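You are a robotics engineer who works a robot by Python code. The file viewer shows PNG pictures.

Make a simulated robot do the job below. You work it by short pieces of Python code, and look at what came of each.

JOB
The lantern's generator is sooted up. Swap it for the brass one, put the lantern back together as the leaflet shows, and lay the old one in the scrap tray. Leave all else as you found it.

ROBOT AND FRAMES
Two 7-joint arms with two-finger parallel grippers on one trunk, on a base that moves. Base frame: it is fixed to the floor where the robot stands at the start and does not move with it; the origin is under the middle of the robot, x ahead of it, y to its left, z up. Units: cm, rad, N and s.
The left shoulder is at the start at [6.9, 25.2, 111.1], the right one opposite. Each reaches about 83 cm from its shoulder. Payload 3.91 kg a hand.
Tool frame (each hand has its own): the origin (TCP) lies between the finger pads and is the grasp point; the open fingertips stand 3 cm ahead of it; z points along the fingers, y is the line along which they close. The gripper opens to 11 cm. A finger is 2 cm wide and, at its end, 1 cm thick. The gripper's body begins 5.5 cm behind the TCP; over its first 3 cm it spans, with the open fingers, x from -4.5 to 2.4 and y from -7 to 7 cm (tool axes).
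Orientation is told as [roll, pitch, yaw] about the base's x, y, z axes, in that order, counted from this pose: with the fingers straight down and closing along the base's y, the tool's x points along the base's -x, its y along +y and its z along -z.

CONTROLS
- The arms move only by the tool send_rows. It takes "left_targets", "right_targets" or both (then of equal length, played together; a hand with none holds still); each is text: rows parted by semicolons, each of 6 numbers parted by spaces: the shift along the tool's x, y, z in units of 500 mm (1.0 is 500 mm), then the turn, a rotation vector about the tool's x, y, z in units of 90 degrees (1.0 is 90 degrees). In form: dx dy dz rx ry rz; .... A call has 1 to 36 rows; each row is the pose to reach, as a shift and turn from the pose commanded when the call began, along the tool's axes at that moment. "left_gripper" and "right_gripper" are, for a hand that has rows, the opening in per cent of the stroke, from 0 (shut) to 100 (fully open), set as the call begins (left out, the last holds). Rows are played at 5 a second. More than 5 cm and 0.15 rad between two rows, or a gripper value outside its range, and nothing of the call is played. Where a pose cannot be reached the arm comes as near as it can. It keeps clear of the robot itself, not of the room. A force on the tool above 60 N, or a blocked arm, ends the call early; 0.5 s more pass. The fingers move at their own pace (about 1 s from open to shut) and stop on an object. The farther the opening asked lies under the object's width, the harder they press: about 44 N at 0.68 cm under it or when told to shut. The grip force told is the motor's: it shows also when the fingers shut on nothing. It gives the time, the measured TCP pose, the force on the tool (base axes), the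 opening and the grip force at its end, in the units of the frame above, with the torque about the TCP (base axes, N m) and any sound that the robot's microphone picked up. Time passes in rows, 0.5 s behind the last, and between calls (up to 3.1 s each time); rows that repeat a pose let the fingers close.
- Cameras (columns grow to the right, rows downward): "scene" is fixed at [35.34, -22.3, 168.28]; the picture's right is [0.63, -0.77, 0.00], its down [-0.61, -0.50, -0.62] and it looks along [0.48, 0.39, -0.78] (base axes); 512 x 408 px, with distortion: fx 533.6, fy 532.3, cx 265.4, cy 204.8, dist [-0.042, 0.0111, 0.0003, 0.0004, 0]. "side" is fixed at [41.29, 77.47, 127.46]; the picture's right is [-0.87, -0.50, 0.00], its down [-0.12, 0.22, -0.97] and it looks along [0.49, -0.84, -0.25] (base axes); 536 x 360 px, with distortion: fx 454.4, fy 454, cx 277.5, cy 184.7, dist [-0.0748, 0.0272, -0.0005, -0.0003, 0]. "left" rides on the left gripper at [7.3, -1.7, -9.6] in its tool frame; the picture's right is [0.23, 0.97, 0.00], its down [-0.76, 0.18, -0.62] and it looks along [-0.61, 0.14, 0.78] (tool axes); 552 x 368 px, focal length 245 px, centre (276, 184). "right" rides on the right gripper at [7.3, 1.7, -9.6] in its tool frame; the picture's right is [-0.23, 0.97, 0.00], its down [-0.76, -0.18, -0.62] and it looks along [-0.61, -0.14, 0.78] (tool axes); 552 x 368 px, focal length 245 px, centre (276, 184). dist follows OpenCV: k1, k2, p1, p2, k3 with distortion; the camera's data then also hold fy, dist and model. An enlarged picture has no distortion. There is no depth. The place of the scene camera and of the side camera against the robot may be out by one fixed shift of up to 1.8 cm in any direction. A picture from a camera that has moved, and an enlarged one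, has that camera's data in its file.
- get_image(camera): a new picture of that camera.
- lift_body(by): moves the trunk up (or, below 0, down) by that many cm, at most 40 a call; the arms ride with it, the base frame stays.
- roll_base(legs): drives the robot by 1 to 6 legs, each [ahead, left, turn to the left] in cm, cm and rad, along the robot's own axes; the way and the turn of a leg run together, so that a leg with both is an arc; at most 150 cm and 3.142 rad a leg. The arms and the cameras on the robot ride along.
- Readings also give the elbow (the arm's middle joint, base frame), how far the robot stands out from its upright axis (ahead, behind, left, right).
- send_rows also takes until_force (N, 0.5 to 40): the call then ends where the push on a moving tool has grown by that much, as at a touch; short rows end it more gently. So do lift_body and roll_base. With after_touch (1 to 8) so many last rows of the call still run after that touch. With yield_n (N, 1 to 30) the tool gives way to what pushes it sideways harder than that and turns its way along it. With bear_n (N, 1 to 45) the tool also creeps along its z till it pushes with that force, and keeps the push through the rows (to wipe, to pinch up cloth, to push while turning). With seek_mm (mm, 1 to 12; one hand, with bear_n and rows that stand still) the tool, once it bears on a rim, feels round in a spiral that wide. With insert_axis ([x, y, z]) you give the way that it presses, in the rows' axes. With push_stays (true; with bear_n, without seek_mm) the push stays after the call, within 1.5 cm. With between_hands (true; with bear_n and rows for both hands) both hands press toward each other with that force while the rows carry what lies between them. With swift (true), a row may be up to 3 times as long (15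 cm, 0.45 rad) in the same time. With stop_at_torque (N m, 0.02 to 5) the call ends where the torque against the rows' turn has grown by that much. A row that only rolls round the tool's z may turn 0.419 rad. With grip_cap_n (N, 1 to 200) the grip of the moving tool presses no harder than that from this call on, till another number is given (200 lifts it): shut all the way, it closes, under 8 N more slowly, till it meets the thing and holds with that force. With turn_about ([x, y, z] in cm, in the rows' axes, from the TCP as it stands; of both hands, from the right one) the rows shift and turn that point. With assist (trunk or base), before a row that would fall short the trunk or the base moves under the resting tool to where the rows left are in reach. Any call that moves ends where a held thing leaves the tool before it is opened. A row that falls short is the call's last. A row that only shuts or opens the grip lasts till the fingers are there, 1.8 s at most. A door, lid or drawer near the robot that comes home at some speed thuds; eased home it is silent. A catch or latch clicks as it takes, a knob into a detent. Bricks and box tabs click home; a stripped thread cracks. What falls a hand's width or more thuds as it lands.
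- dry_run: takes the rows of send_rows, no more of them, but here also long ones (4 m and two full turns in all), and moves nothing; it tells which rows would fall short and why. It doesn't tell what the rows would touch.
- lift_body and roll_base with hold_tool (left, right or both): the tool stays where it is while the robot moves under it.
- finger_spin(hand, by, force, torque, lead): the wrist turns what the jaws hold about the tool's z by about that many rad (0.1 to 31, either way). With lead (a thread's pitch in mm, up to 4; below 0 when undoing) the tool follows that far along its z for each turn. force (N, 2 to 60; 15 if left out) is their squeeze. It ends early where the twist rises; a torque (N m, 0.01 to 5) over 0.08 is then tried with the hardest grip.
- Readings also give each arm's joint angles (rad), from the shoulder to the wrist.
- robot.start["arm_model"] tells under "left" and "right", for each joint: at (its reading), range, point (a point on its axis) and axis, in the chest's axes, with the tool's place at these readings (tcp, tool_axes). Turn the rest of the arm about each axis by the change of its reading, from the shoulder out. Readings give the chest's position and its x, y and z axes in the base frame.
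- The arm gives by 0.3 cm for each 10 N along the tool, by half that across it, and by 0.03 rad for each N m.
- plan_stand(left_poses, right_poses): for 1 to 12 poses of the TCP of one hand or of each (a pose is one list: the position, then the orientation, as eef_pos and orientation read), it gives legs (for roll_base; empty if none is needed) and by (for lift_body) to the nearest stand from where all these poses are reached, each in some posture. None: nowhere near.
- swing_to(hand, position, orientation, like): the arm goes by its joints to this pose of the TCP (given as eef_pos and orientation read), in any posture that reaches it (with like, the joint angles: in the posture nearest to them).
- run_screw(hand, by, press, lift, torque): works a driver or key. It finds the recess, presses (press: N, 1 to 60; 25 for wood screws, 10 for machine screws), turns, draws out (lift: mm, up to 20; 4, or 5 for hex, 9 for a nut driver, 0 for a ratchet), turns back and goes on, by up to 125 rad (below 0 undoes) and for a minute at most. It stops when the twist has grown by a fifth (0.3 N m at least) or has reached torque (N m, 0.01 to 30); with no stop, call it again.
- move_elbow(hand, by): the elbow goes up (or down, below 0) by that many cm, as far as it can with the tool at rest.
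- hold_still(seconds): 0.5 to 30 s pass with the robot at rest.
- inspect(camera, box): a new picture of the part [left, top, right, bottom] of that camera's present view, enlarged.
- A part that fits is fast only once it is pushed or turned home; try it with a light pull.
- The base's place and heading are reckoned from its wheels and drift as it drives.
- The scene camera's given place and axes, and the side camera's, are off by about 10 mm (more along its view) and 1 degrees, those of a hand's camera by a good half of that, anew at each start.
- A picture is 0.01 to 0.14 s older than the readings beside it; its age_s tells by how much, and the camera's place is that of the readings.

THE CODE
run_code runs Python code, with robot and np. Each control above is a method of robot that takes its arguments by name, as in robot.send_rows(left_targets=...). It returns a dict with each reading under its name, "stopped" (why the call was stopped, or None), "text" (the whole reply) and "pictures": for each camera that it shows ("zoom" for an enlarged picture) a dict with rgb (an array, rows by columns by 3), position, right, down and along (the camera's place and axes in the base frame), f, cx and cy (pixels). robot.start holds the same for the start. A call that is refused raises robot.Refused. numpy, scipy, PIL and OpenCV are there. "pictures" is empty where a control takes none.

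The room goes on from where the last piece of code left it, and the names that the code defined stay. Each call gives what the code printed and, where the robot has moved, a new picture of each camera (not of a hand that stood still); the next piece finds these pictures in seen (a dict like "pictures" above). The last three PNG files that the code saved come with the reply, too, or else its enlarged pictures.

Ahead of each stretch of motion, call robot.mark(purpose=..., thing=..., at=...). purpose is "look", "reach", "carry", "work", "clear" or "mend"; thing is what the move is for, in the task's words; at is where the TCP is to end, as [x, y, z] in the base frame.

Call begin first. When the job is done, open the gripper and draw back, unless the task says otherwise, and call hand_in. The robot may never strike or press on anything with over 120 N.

Request:
begin()

```text
The code runs in /workdir/runs/start0.
time_s: 0.0
left_eef_pos: [52.12, 17.22, 115.14]
left_orientation: [-0.002, 0.0, 0.001]
left_contact_force: [-0.3, 0.6, 0.9]
left_wrist_torque: [0.02, 0.03, -0.02]
left_opening: 10.98
left_grasp_force: 0.1
left_joint angles: [2.485, 0.548, -1.475, 1.48, -1.237, 1.899, -2.136]
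left_elbow: [34.19, 39.97, 123.52]
right_eef_pos: [40.98, -13.74, 116.72]
right_orientation: [0.002, 0.001, 0.0]
right_contact_force: [0.3, -0.5, -0.4]
right_wrist_torque: [0.02, 0.02, 0.02]
right_opening: 10.99
right_grasp_force: 0.0
right_joint angles: [2.395, 0.56, -1.18, 1.843, -1.121, 2.011, -1.7]
right_elbow: [34.53, -40.63, 121.44]
trunk travel left (down, up): [-37.5, 13.9]
robot x, y, heading: [-0.29, -0.02, -0.002]
stands out: [57.2, 30.0, 47.0, 47.7]
chest position: [5.15, 0.03, 112.12]
chest axes: [[0.8749, 0.0, -0.4843], [0.0, 1.0, 0.0], [0.4843, 0.0, 0.8749]]
at 0 s; pictures: scene, right, left, side
```

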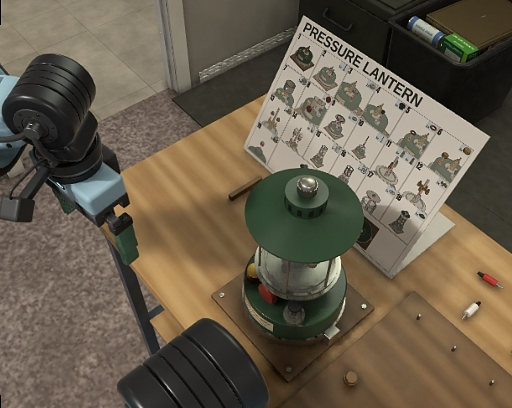

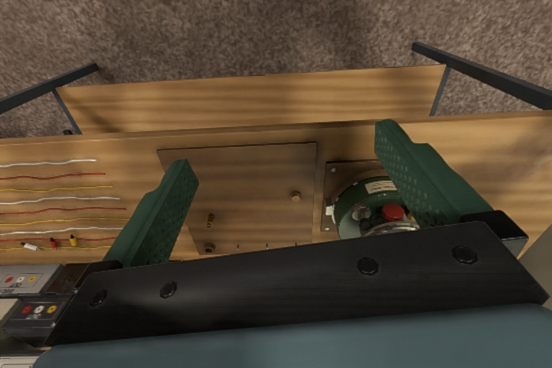

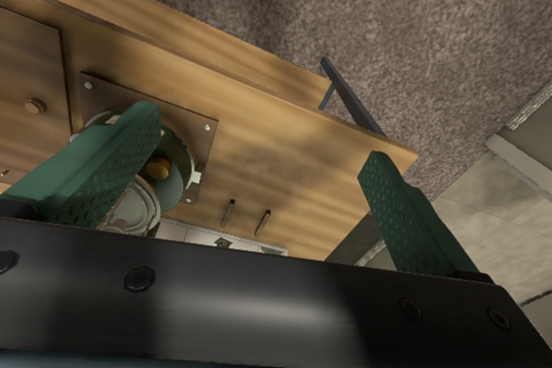

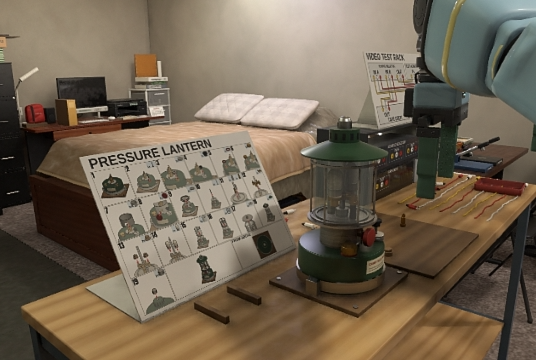

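```python
import numpy as np, cv2
from PIL import Image
print(robot.start.keys())
for k,v in robot.start['pictures'].items():
    print(k, {a:(b if a!='rgb' else b.shape) for a,b in v.items()})
r=robot.inspect(camera='side', box=[70,125,300,325])
z=r['pictures']['zoom']; print({a:(b if a!='rgb' else b.shape) for a,b in z.items()})
r=robot.inspect(camera='scene', box=[240,10,495,285])
z=r['pictures']['zoom']; print({a:(b if a!='rgb' else b.shape) for a,b in z.items()})
print(robot.start['arm_model'])
```

```text
dict_keys(['stopped', 'text', 'time_s', 'left_eef_pos', 'left_orientation', 'left_contact_force', 'left_wrist_torque', 'left_opening', 'left_grasp_force', 'left_joint angles', 'left_elbow', 'right_eef_pos', 'right_orientation', 'right_contact_force', 'right_wrist_torque', 'right_opening', 'right_grasp_force', 'right_joint angles', 'right_elbow', 'trunk travel left (down, up)', 'robot x, y, heading', 'stands out', 'chest position', 'chest axes', 'pictures', 'arm_model'])
scene {'position': array([ 35.34, -22.3 , 168.28]), 'right': array([ 0.6346, -0.7728,  0.    ]), 'down': array([-0.6059, -0.4976, -0.6207]), 'along': array([ 0.4797,  0.3939, -0.784 ]), 'f': 533.6, 'cx': 265.4, 'cy': 204.8, 'fy': 532.3, 'dist': array([-0.042 ,  0.0111,  0.0003,  0.0004,  0.    ]), 'model': 'radial', 'age_s': 0.084, 'rgb': (408, 512, 3)}
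right {'position': array([ 33.56, -12.2 , 126.35]), 'right': array([2.264e-01, 9.740e-01, 4.000e-04]), 'down': array([ 0.762 , -0.1774,  0.6228]), 'along': array([ 0.6067, -0.1407, -0.7824]), 'f': 245.4, 'cx': 276.0, 'cy': 184.0, 'age_s': 0.105, 'rgb': (368, 552, 3)}
left {'position': array([ 44.92,  15.43, 124.61]), 'right': array([-2.282e-01,  9.735e-01, -1.000e-04]), 'down': array([0.7612, 0.1786, 0.6235]), 'along': array([ 0.6071,  0.1422, -0.7818]), 'f': 245.4, 'cx': 276.0, 'cy': 184.0, 'age_s': 0.105, 'rgb': (368, 552, 3)}
side {'position': array([ 41.29,  77.47, 127.46]), 'right': array([-0.8653, -0.5013,  0.    ]), 'down': array([-0.1247,  0.2153, -0.9686]), 'along': array([ 0.4855, -0.8381, -0.2488]), 'f': 454.4, 'cx': 277.5, 'cy': 184.7, 'fy': 454.0, 'dist': array([-0.0748,  0.0272, -0.0005, -0.0003,  0.    ]), 'model': 'radial', 'age_s': 0.086, 'rgb': (360, 536, 3)}
{'position': array([ 41.29,  77.47, 127.46]), 'right': array([-0.8653, -0.5013,  0.    ]), 'down': array([-0.1247,  0.2153, -0.9686]), 'along': array([ 0.4855, -0.8381, -0.2488]), 'f': 795.5, 'cx': 433.5, 'cy': 106.1, 'age_s': 0.086, 'rgb': (357, 536, 3)}
{'position': array([ 35.34, -22.3 , 168.28]), 'right': array([ 0.6346, -0.7728,  0.    ]), 'down': array([-0.6059, -0.4976, -0.6207]), 'along': array([ 0.4797,  0.3939, -0.784 ]), 'f': 783.9, 'cx': 116.1, 'cy': 290.5, 'age_s': 0.084, 'rgb': (410, 512, 3)}
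{'left': {'at': [2.48465, 0.54768, -1.47498, 1.47917, -1.23691, 1.89944, -2.13628], 'range': [[-1.15192, 2.96706], [-0.40143, 2.56563], [-2.56563, 2.56563], [0.03491, 2.51327], [-2.86234, 2.86234], [-2.00713, 2.00713], [-3.00197, 3.00197]], 'point': [[2.0, 18.2, 0.0], [2.0, 25.2, 0.0], [7.21, 30.4, 6.75], [20.08, 39.98, 23.9], [24.39, 33.92, 30.99], [30.4, 17.23, 42.04], [33.07, 17.23, 37.23]], 'axis': [[0.0, -1.0, 0.0], [-0.7918, 0.0, 0.6107], [-0.5214, -0.5207, -0.676], [0.8186, -0.0816, -0.5685], [-0.2875, 0.7987, -0.5286], [0.738, 0.5365, 0.4092], [-0.485, 0.0, 0.8745]], 'slides': [False, False, False, False, False, False, False], 'tcp': [39.61, 17.23, 25.42], 'tool_axes': [[-0.8745, -0.0009, -0.485], [-0.0007, 1.0, -0.0005], [0.485, 0.0, -0.8745]]}, 'right': {'at': [2.39477, 0.55973, -1.17967, 1.84342, -1.11998, 2.00992, -1.70082], 'range': [[-1.15192, 2.96706], [-0.40143, 2.56563], [-2.56563, 2.56563], [0.03491, 2.51327], [-2.86234, 2.86234], [-2.00713, 2.00713], [-3.00197, 3.00197]], 'point': [[2.0, -18.2, 0.0], [2.0, -25.2, 0.0], [7.75, -30.5, 6.21], [21.32, -40.52, 22.55], [22.01, -32.6, 29.06], [19.85, -13.85, 38.02], [22.52, -13.85, 33.21]], 'axis': [[0.0, -1.0, 0.0], [0.7338, 0.0, -0.6793], [0.5757, -0.5309, 0.6219], [-0.8159, -0.323, 0.4795], [-0.1033, 0.8975, 0.4288], [-0.8675, 0.1296, -0.4802], [0.4843, 0.0, -0.8749]], 'slides': [False, False, False, False, False, False, False], 'tcp': [29.05, -13.85, 21.4], 'tool_axes': [[-0.8749, 0.0, -0.4843], [0.0, 1.0, 0.0], [0.4843, 0.0, -0.8749]]}}
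at 0 s; pictures: 002_zoom.png, 003_zoom.png
```

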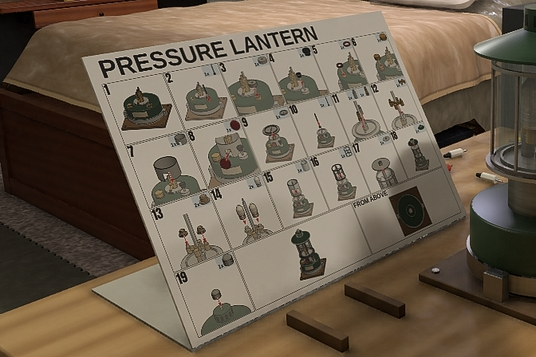

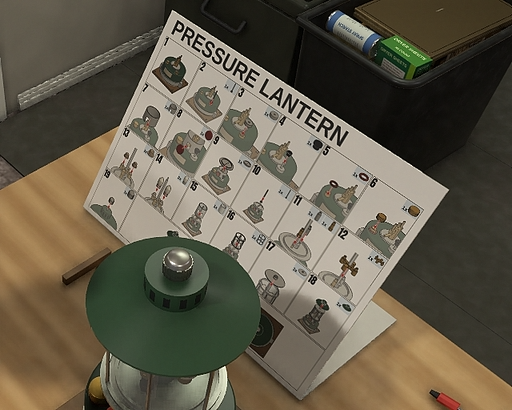

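```python
Z={}
def zoom(cam, box, name=None, scale=2):
    r=robot.inspect(camera=cam, box=[int(b) for b in box])
    z=r['pictures']['zoom']
    if name:
        Z[name]=z
        im=Image.fromarray(z['rgb'])
        im=im.resize((int(im.width*scale),int(im.height*scale)),Image.LANCZOS)
        im.save(name+'.png')
    return z
def mosaic(cam, boxes, name, cols=2, scale=1.0):
    ims=[zoom(cam,b)['rgb'] for b in boxes]
    h=max(i.shape[0] for i in ims); w=max(i.shape[1] for i in ims)
    rows=(len(ims)+cols-1)//cols
    M=np.zeros((rows*h,cols*w,3),np.uint8)
    for k,i in enumerate(ims):
        M[(k//cols)*h:(k//cols)*h+i.shape[0],(k%cols)*w:(k%cols)*w+i.shape[1]]=i
    im=Image.fromarray(M)
    if scale!=1: im=im.resize((int(im.width*scale),int(im.height*scale)),Image.LANCZOS)
    im.save(name+'.png')
zoom('side',[88,155,178,215],'a')
zoom('side',[168,145,258,205],'b')
zoom('side',[100,200,190,260],'c')
```

```text
at 0 s; pictures: a.png, b.png, c.png
```

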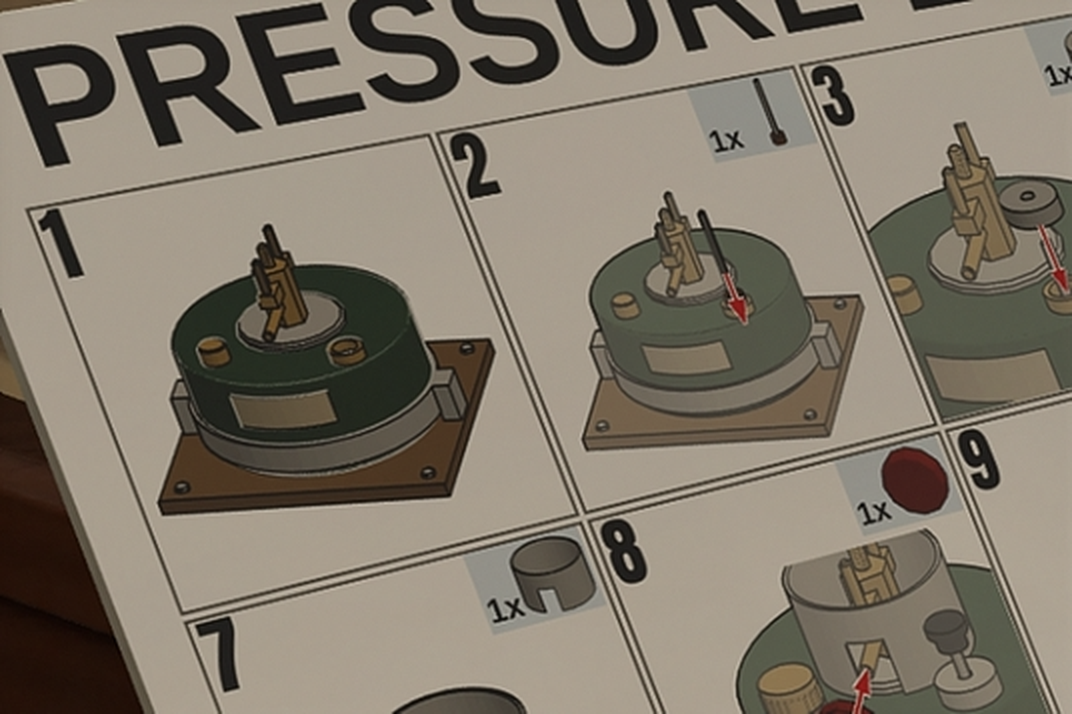

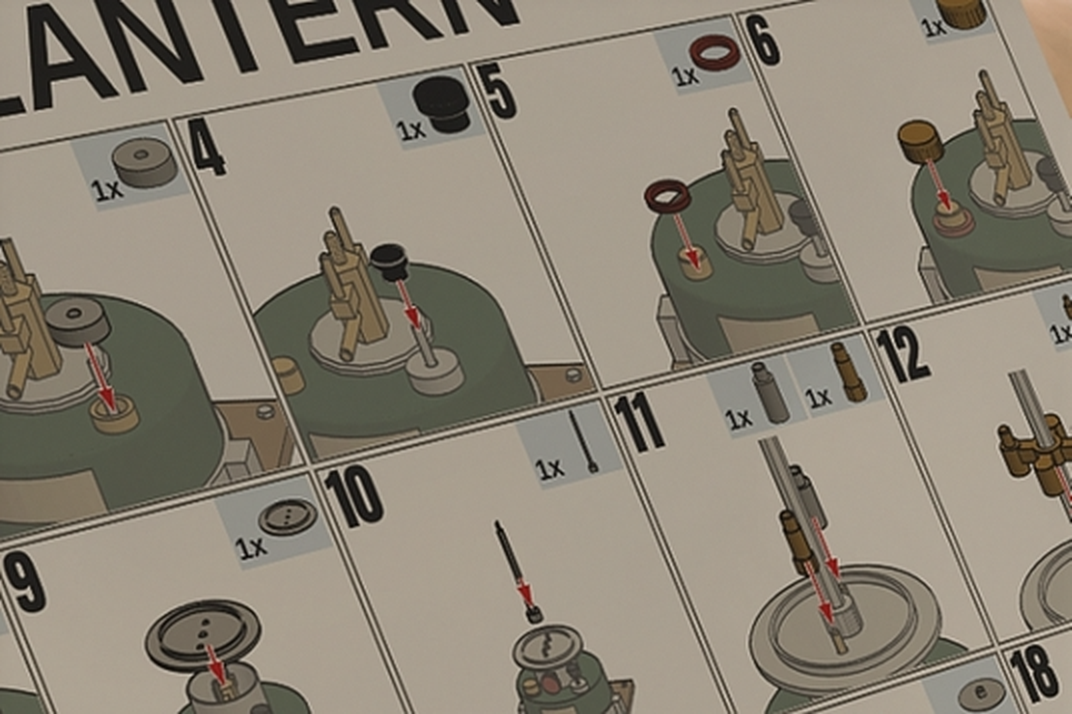

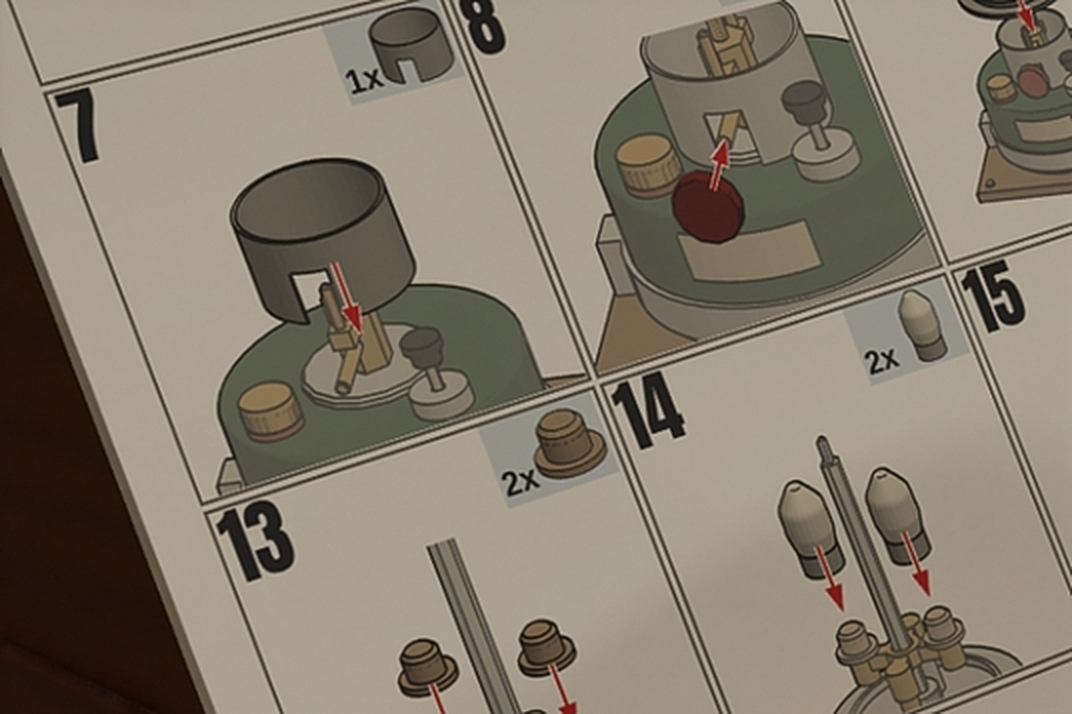

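```python
zoom('side',[200,165,290,225],'a')
zoom('side',[115,228,205,288],'b')
zoom('side',[185,203,275,263],'c')
```

```text
at 0 s; pictures: a.png, b.png, c.png
```

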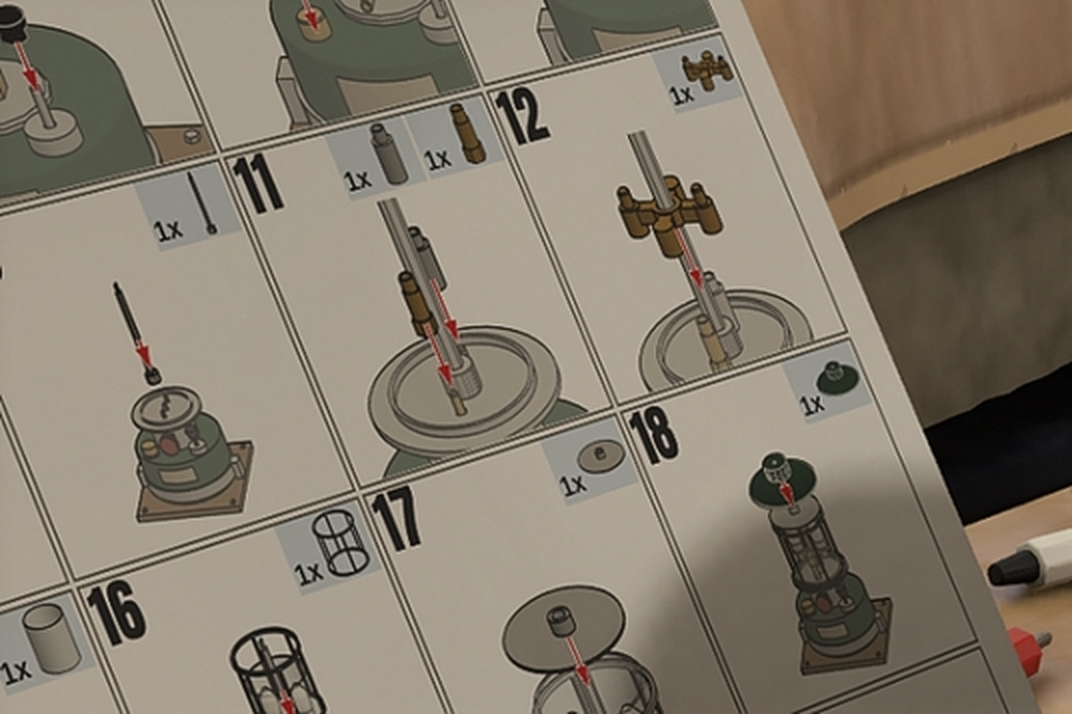

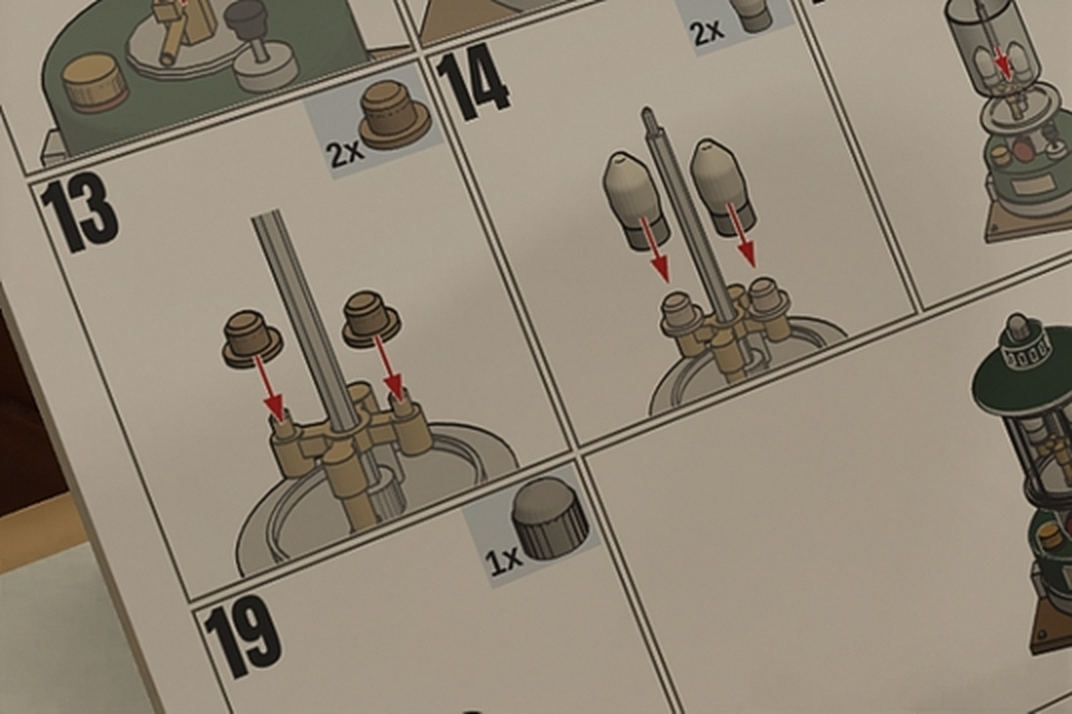

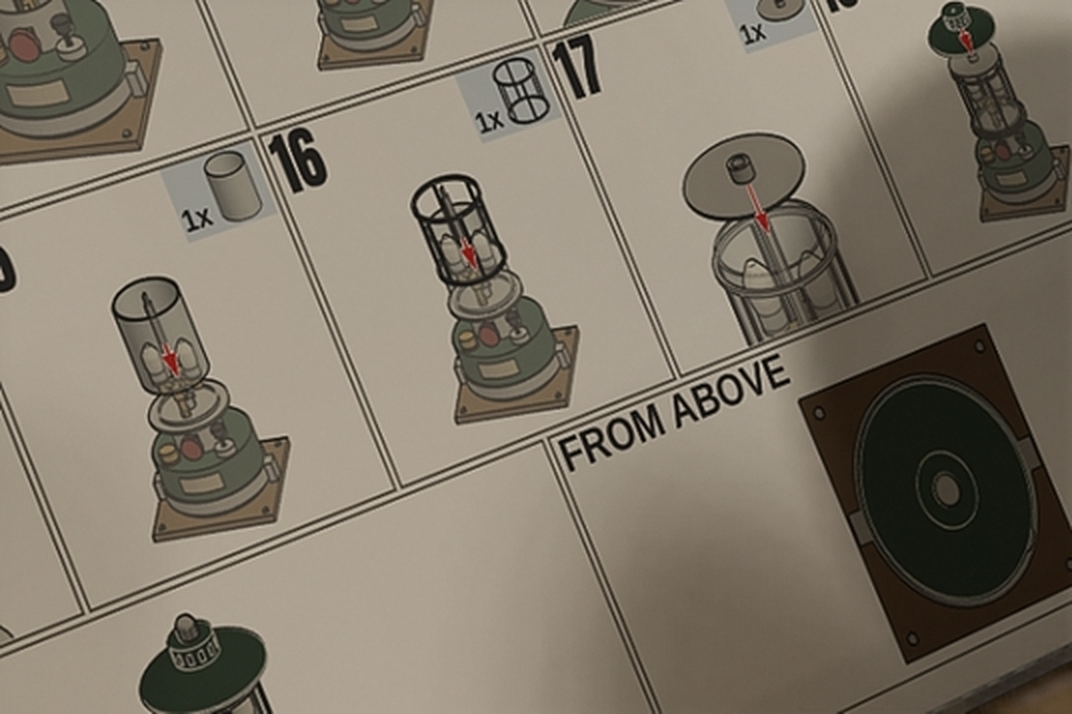

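```python
zoom('side',[125,262,215,322],'a')
zoom('side',[180,235,290,300],'b')
zoom('scene',[365,140,450,208],'c')
```

```text
at 0 s; pictures: a.png, b.png, c.png
```

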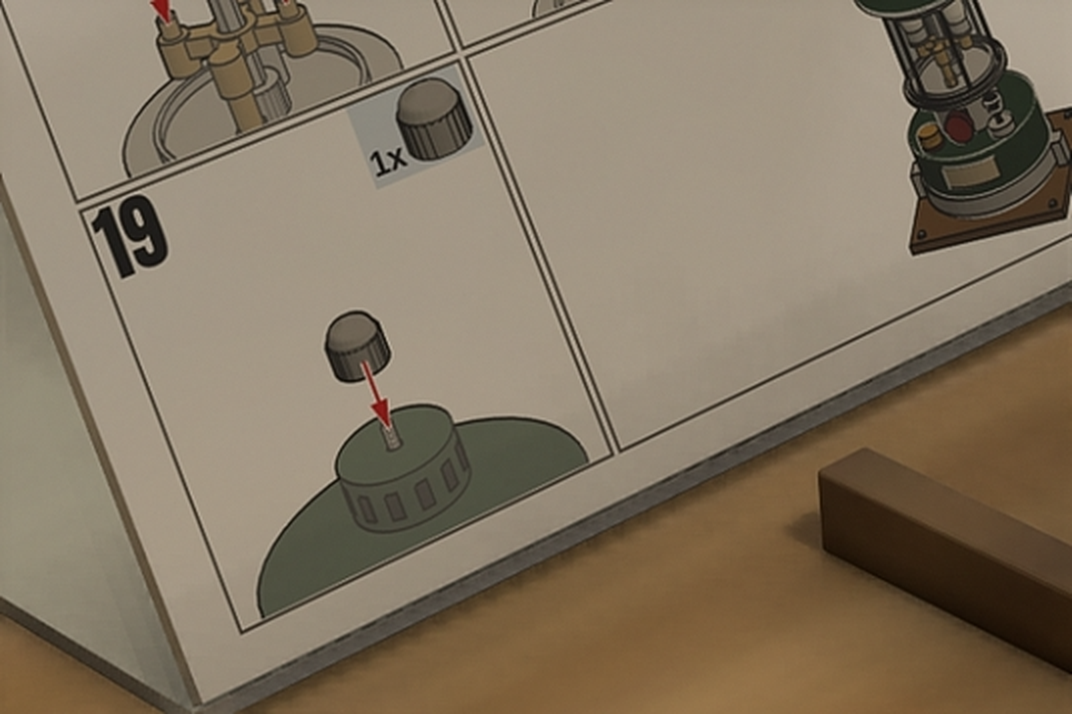

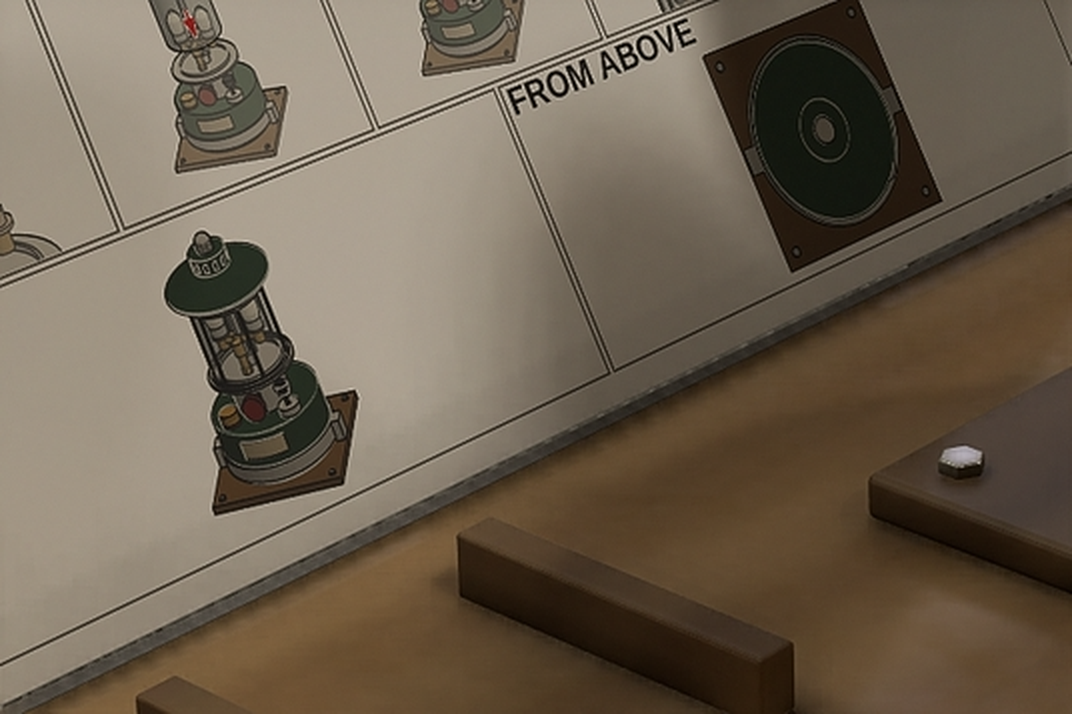

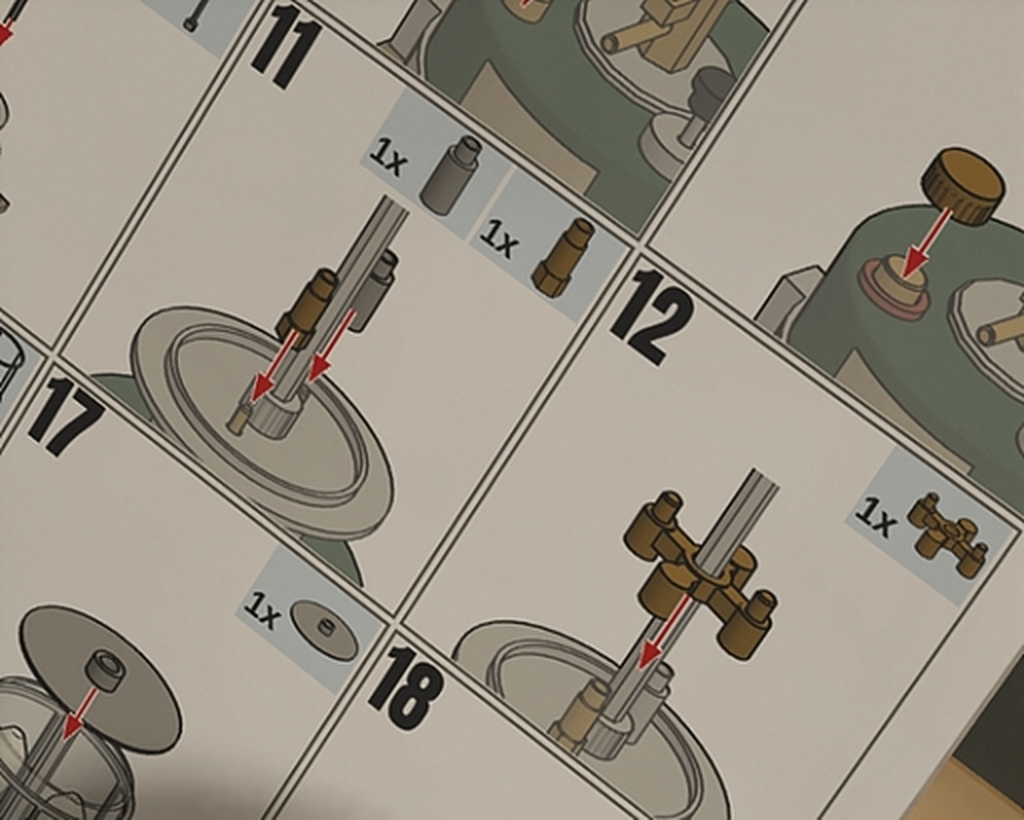

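```python
zoom('side',[285,110,405,190],'a')
zoom('side',[295,165,395,232],'b')
zoom('side',[270,210,420,320],'c')
```

```text
at 0 s; pictures: a.png, b.png, c.png
```

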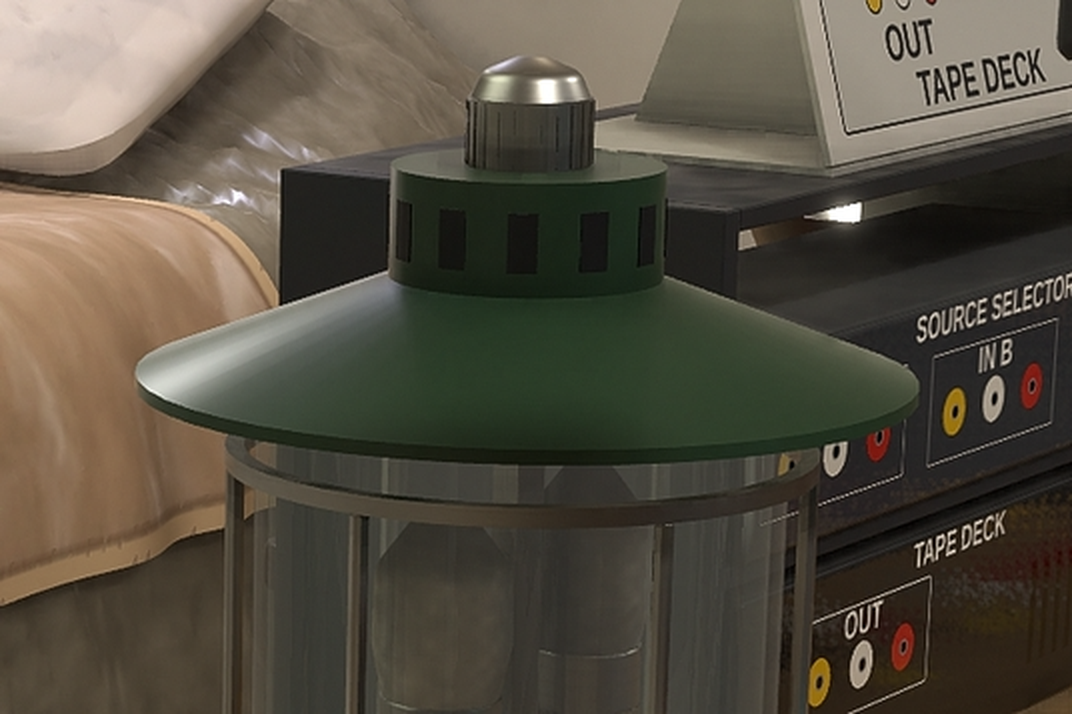

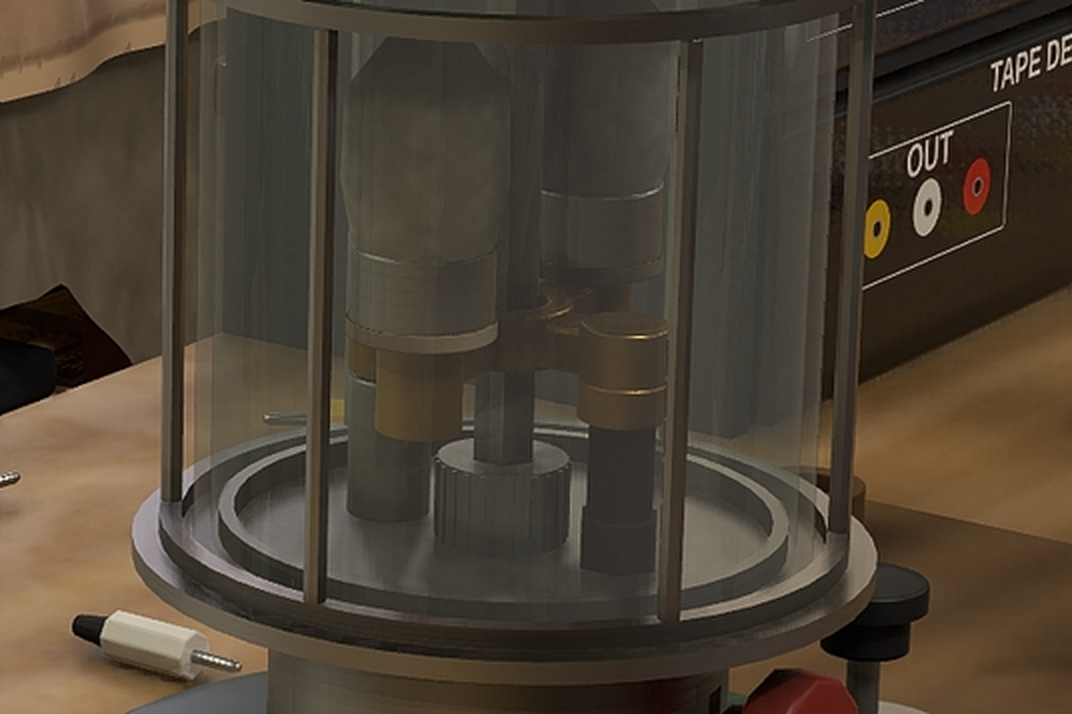

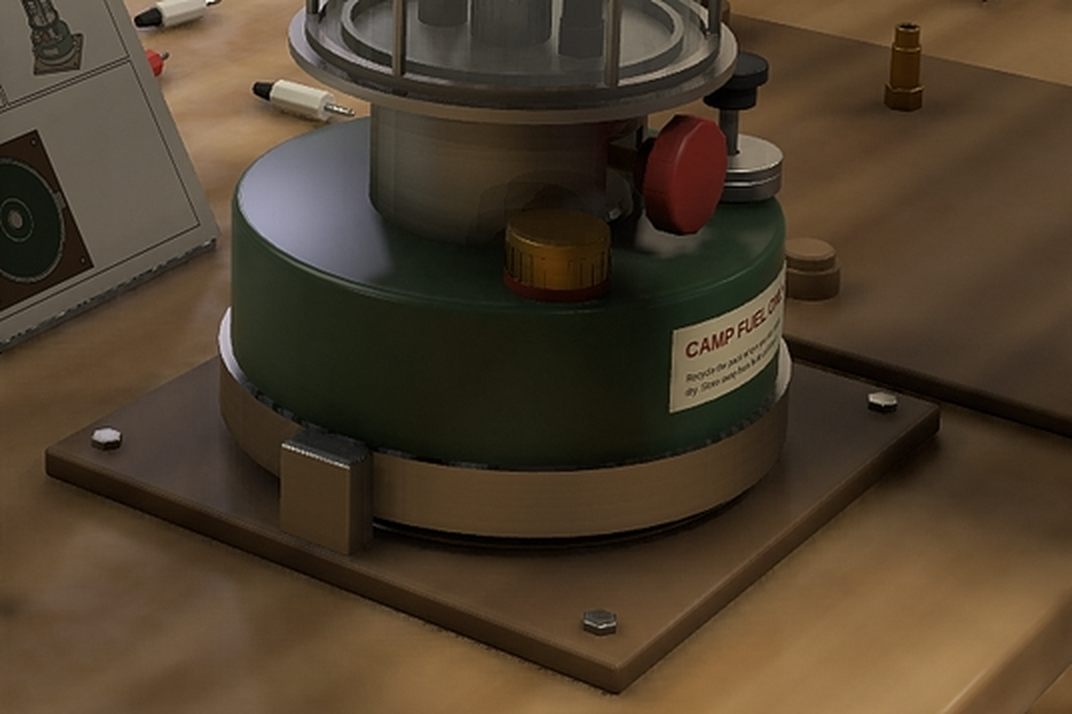

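```python
zoom('side',[370,170,520,280],'a')
zoom('scene',[320,250,512,408],'b')
zoom('right',[150,130,340,270],'c')
```

```text
at 0 s; pictures: a.png, b.png, c.png
```

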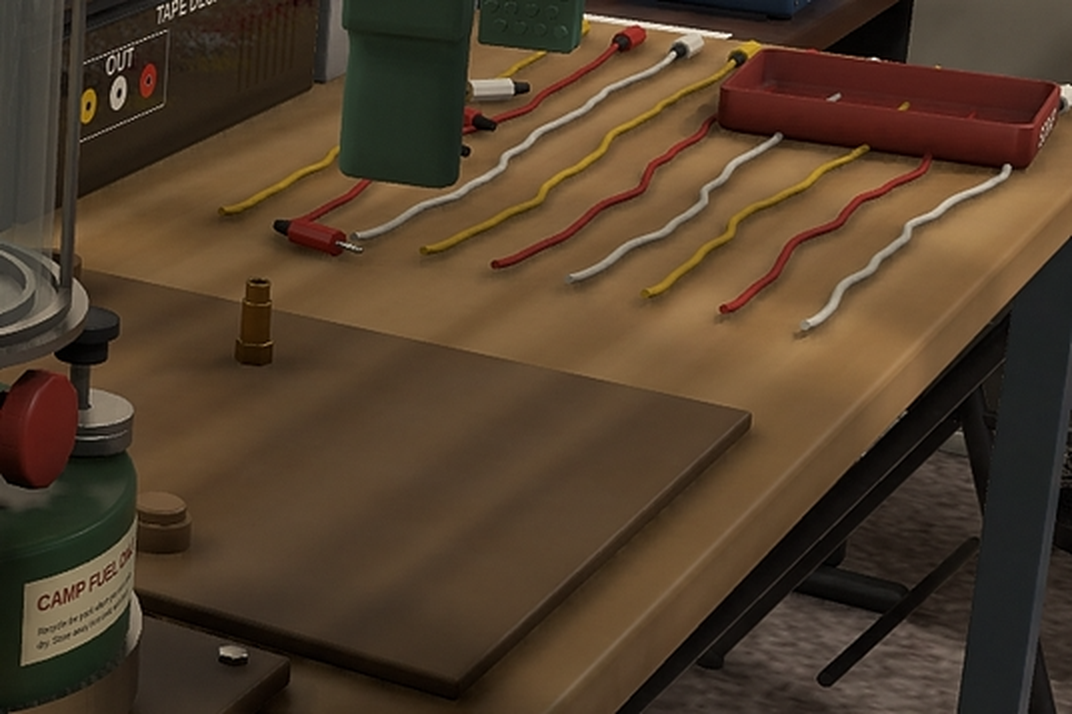

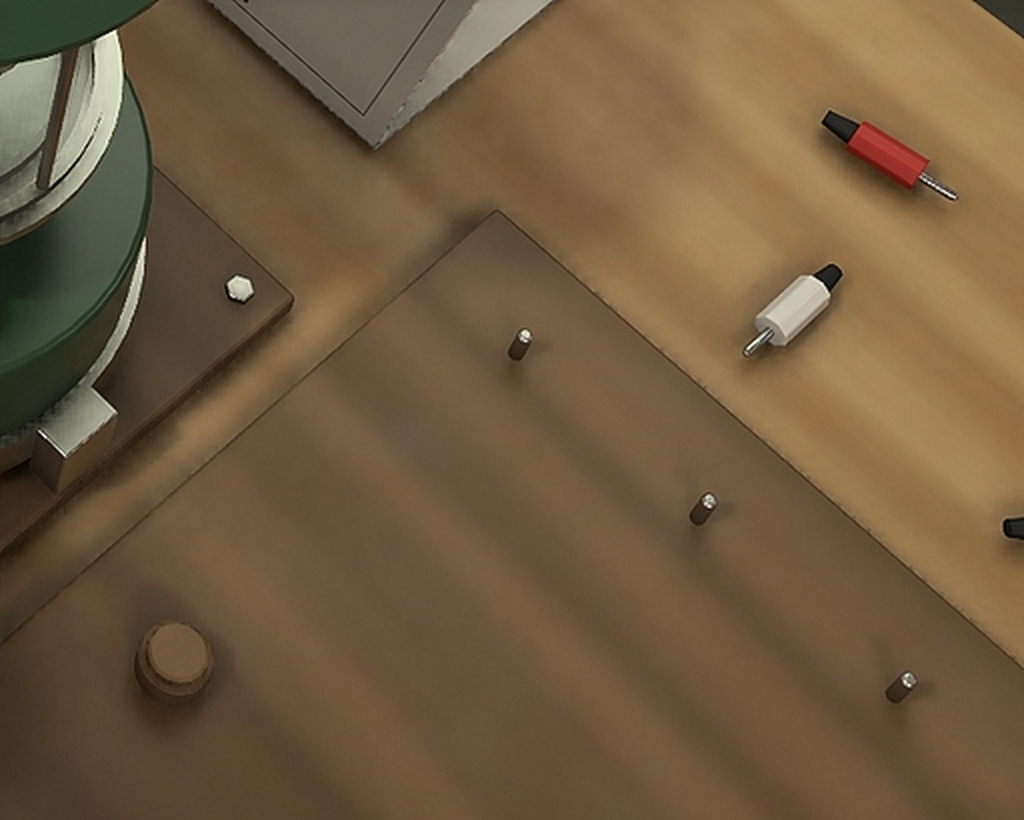

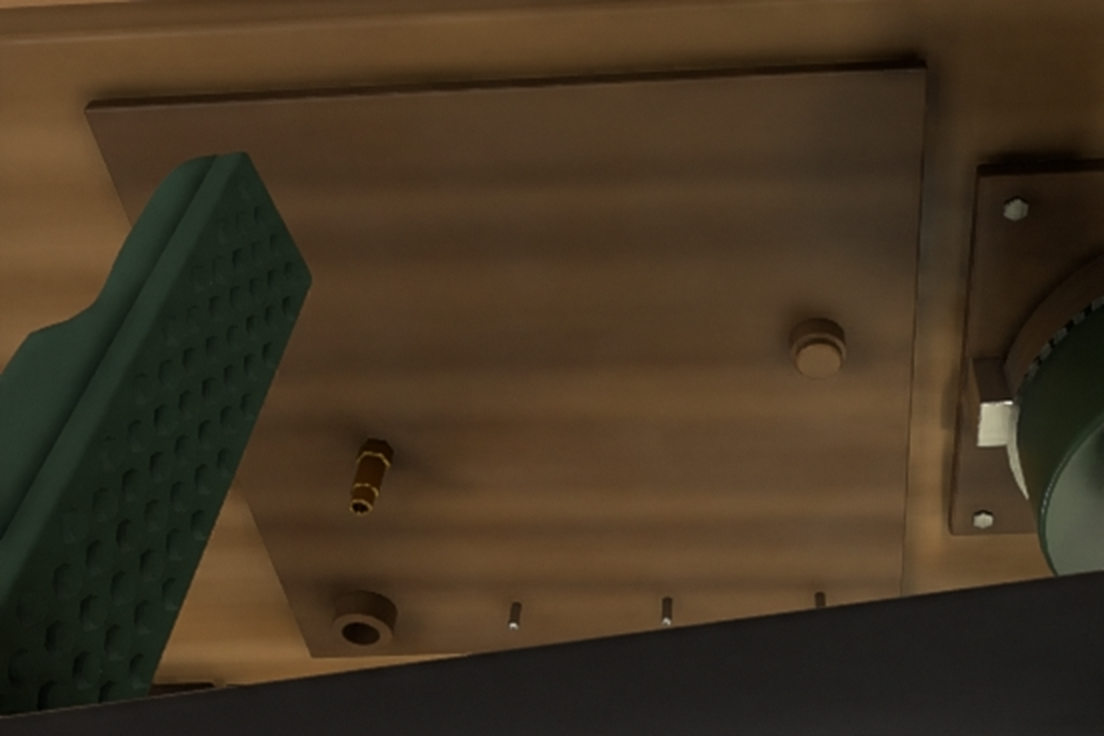

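```python
zoom('side',[450,155,536,212],'a')
zoom('right',[0,130,200,330],'b')
zoom('left',[60,60,310,270],'c')
```

```text
at 0 s; pictures: a.png, b.png, c.png
```

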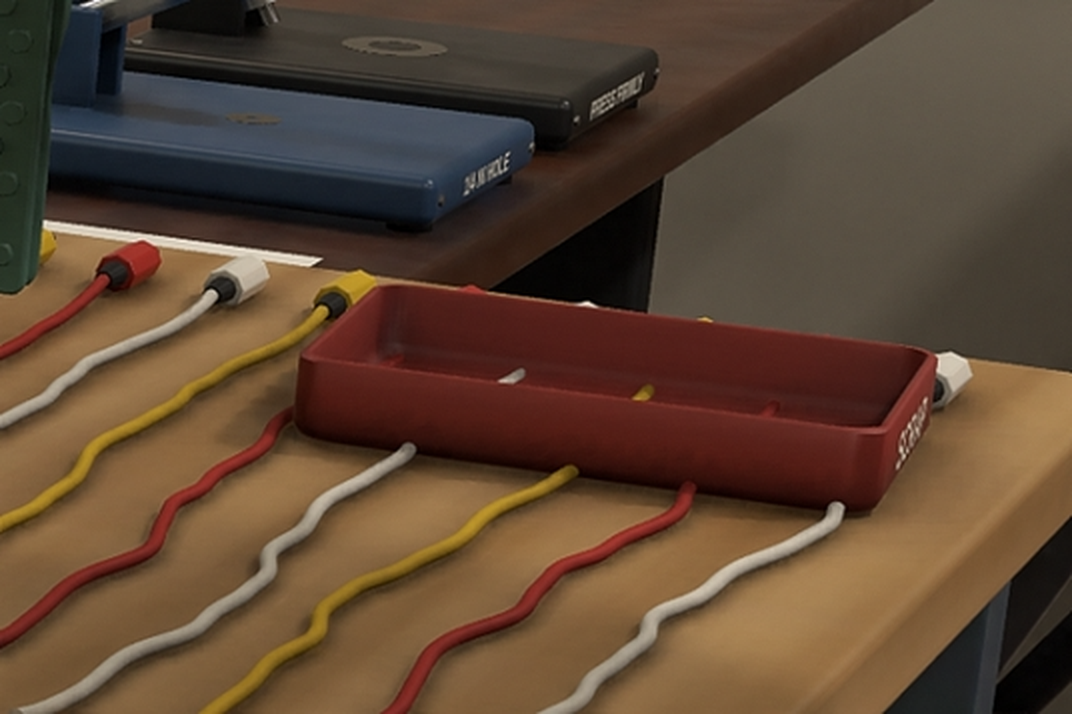

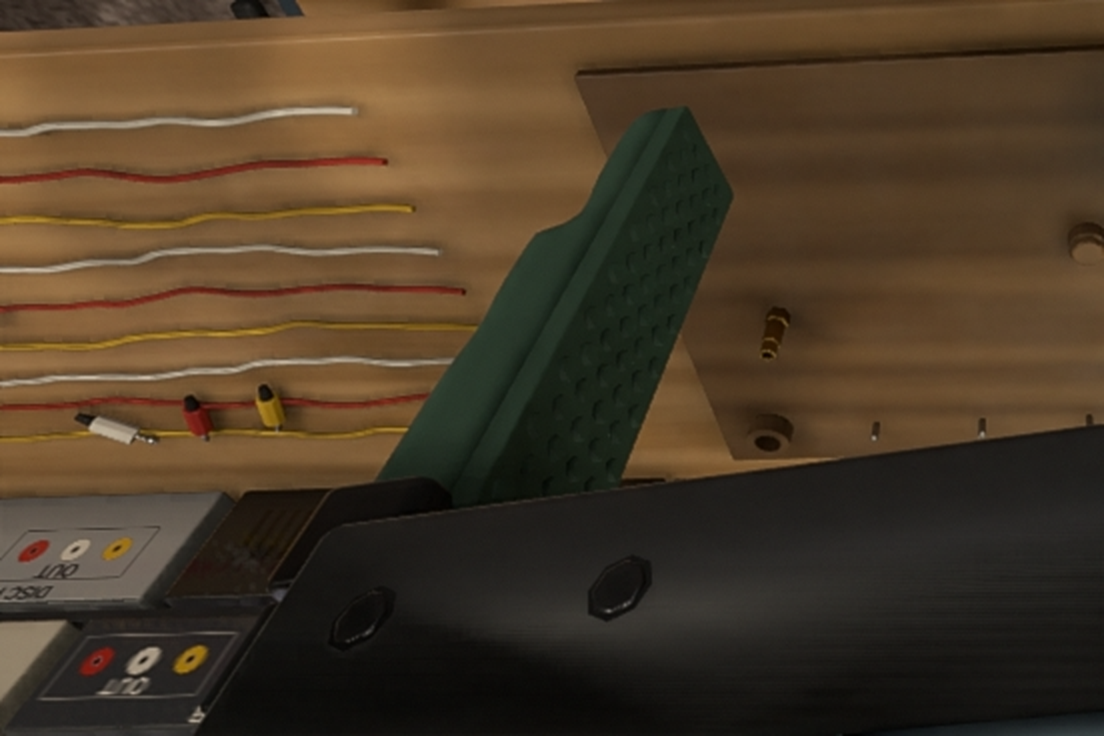

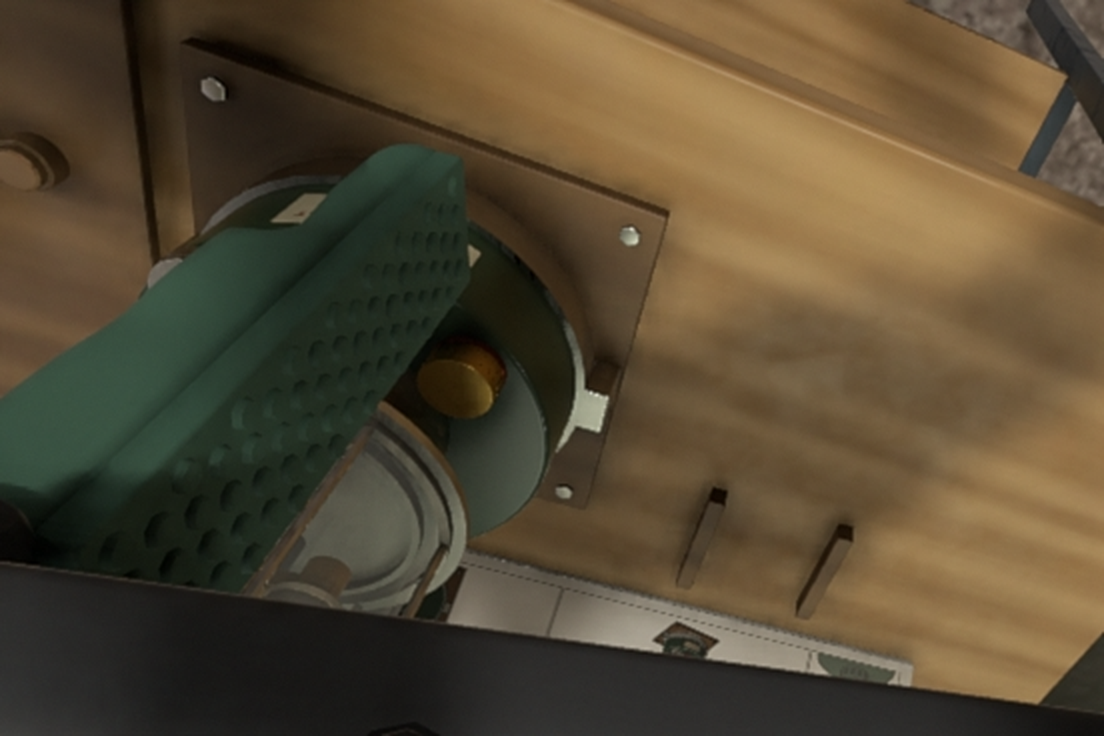

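```python
from scipy.spatial.transform import Rotation as Rot
from scipy.optimize import least_squares
from PIL import ImageDraw
S0=robot.start['pictures']
def ray(c,u,v):
    f=c['f']; fy=c.get('fy',f)
    x=(u-c['cx'])/f; y=(v-c['cy'])/fy
    if 'dist' in c and c['dist'] is not None:
        K=np.array([[f,0,c['cx']],[0,fy,c['cy']],[0,0,1.]])
        x,y=cv2.undistortPoints(np.array([[[u,v]]],float),K,np.array(c['dist'],float))[0,0]
    d=x*np.array(c['right'])+y*np.array(c['down'])+np.array(c['along'])
    return np.array(c['position'],float), d/np.linalg.norm(d)
def proj(c,P):
    P=np.atleast_2d(P)-c['position']
    X=P@np.array([c['right'],c['down'],c['along']]).T
    x=X[:,0]/X[:,2]; y=X[:,1]/X[:,2]
    if 'dist' in c and c['dist'] is not None:
        k1,k2,p1,p2,k3=c['dist']; r2=x*x+y*y; s=1+k1*r2+k2*r2**2+k3*r2**3
        x,y=x*s+2*p1*x*y+p2*(r2+2*x*x), y*s+p1*(r2+2*y*y)+2*p2*x*y
    return np.c_[c['f']*x+c['cx'], c.get('fy',c['f'])*y+c['cy']]
def tri(rays):
    A=np.zeros((3,3)); b=np.zeros(3)
    for o,d in rays:
        M=np.eye(3)-np.outer(d,d); A+=M; b+=M@o
    P=np.linalg.solve(A,b)
    return P,[float(np.linalg.norm(np.cross(P-o,d))) for o,d in rays]
def onz(r,z):
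    o,d=r; return o+d*(z-o[2])/d[2]
def zr(name,u,v,s=2):
    return ray(Z[name],(u+0.5)/s-0.5,(v+0.5)/s-0.5)
np.set_printoptions(precision=2,suppress=True,linewidth=150)
zoom('scene',[200,245,385,392],'sc1')
zoom('side',[180,225,400,335],'sd1')
zoom('scene',[235,155,375,267],'sc2')
```

```text
at 0 s; pictures: sc1.png, sd1.png, sc2.png
```

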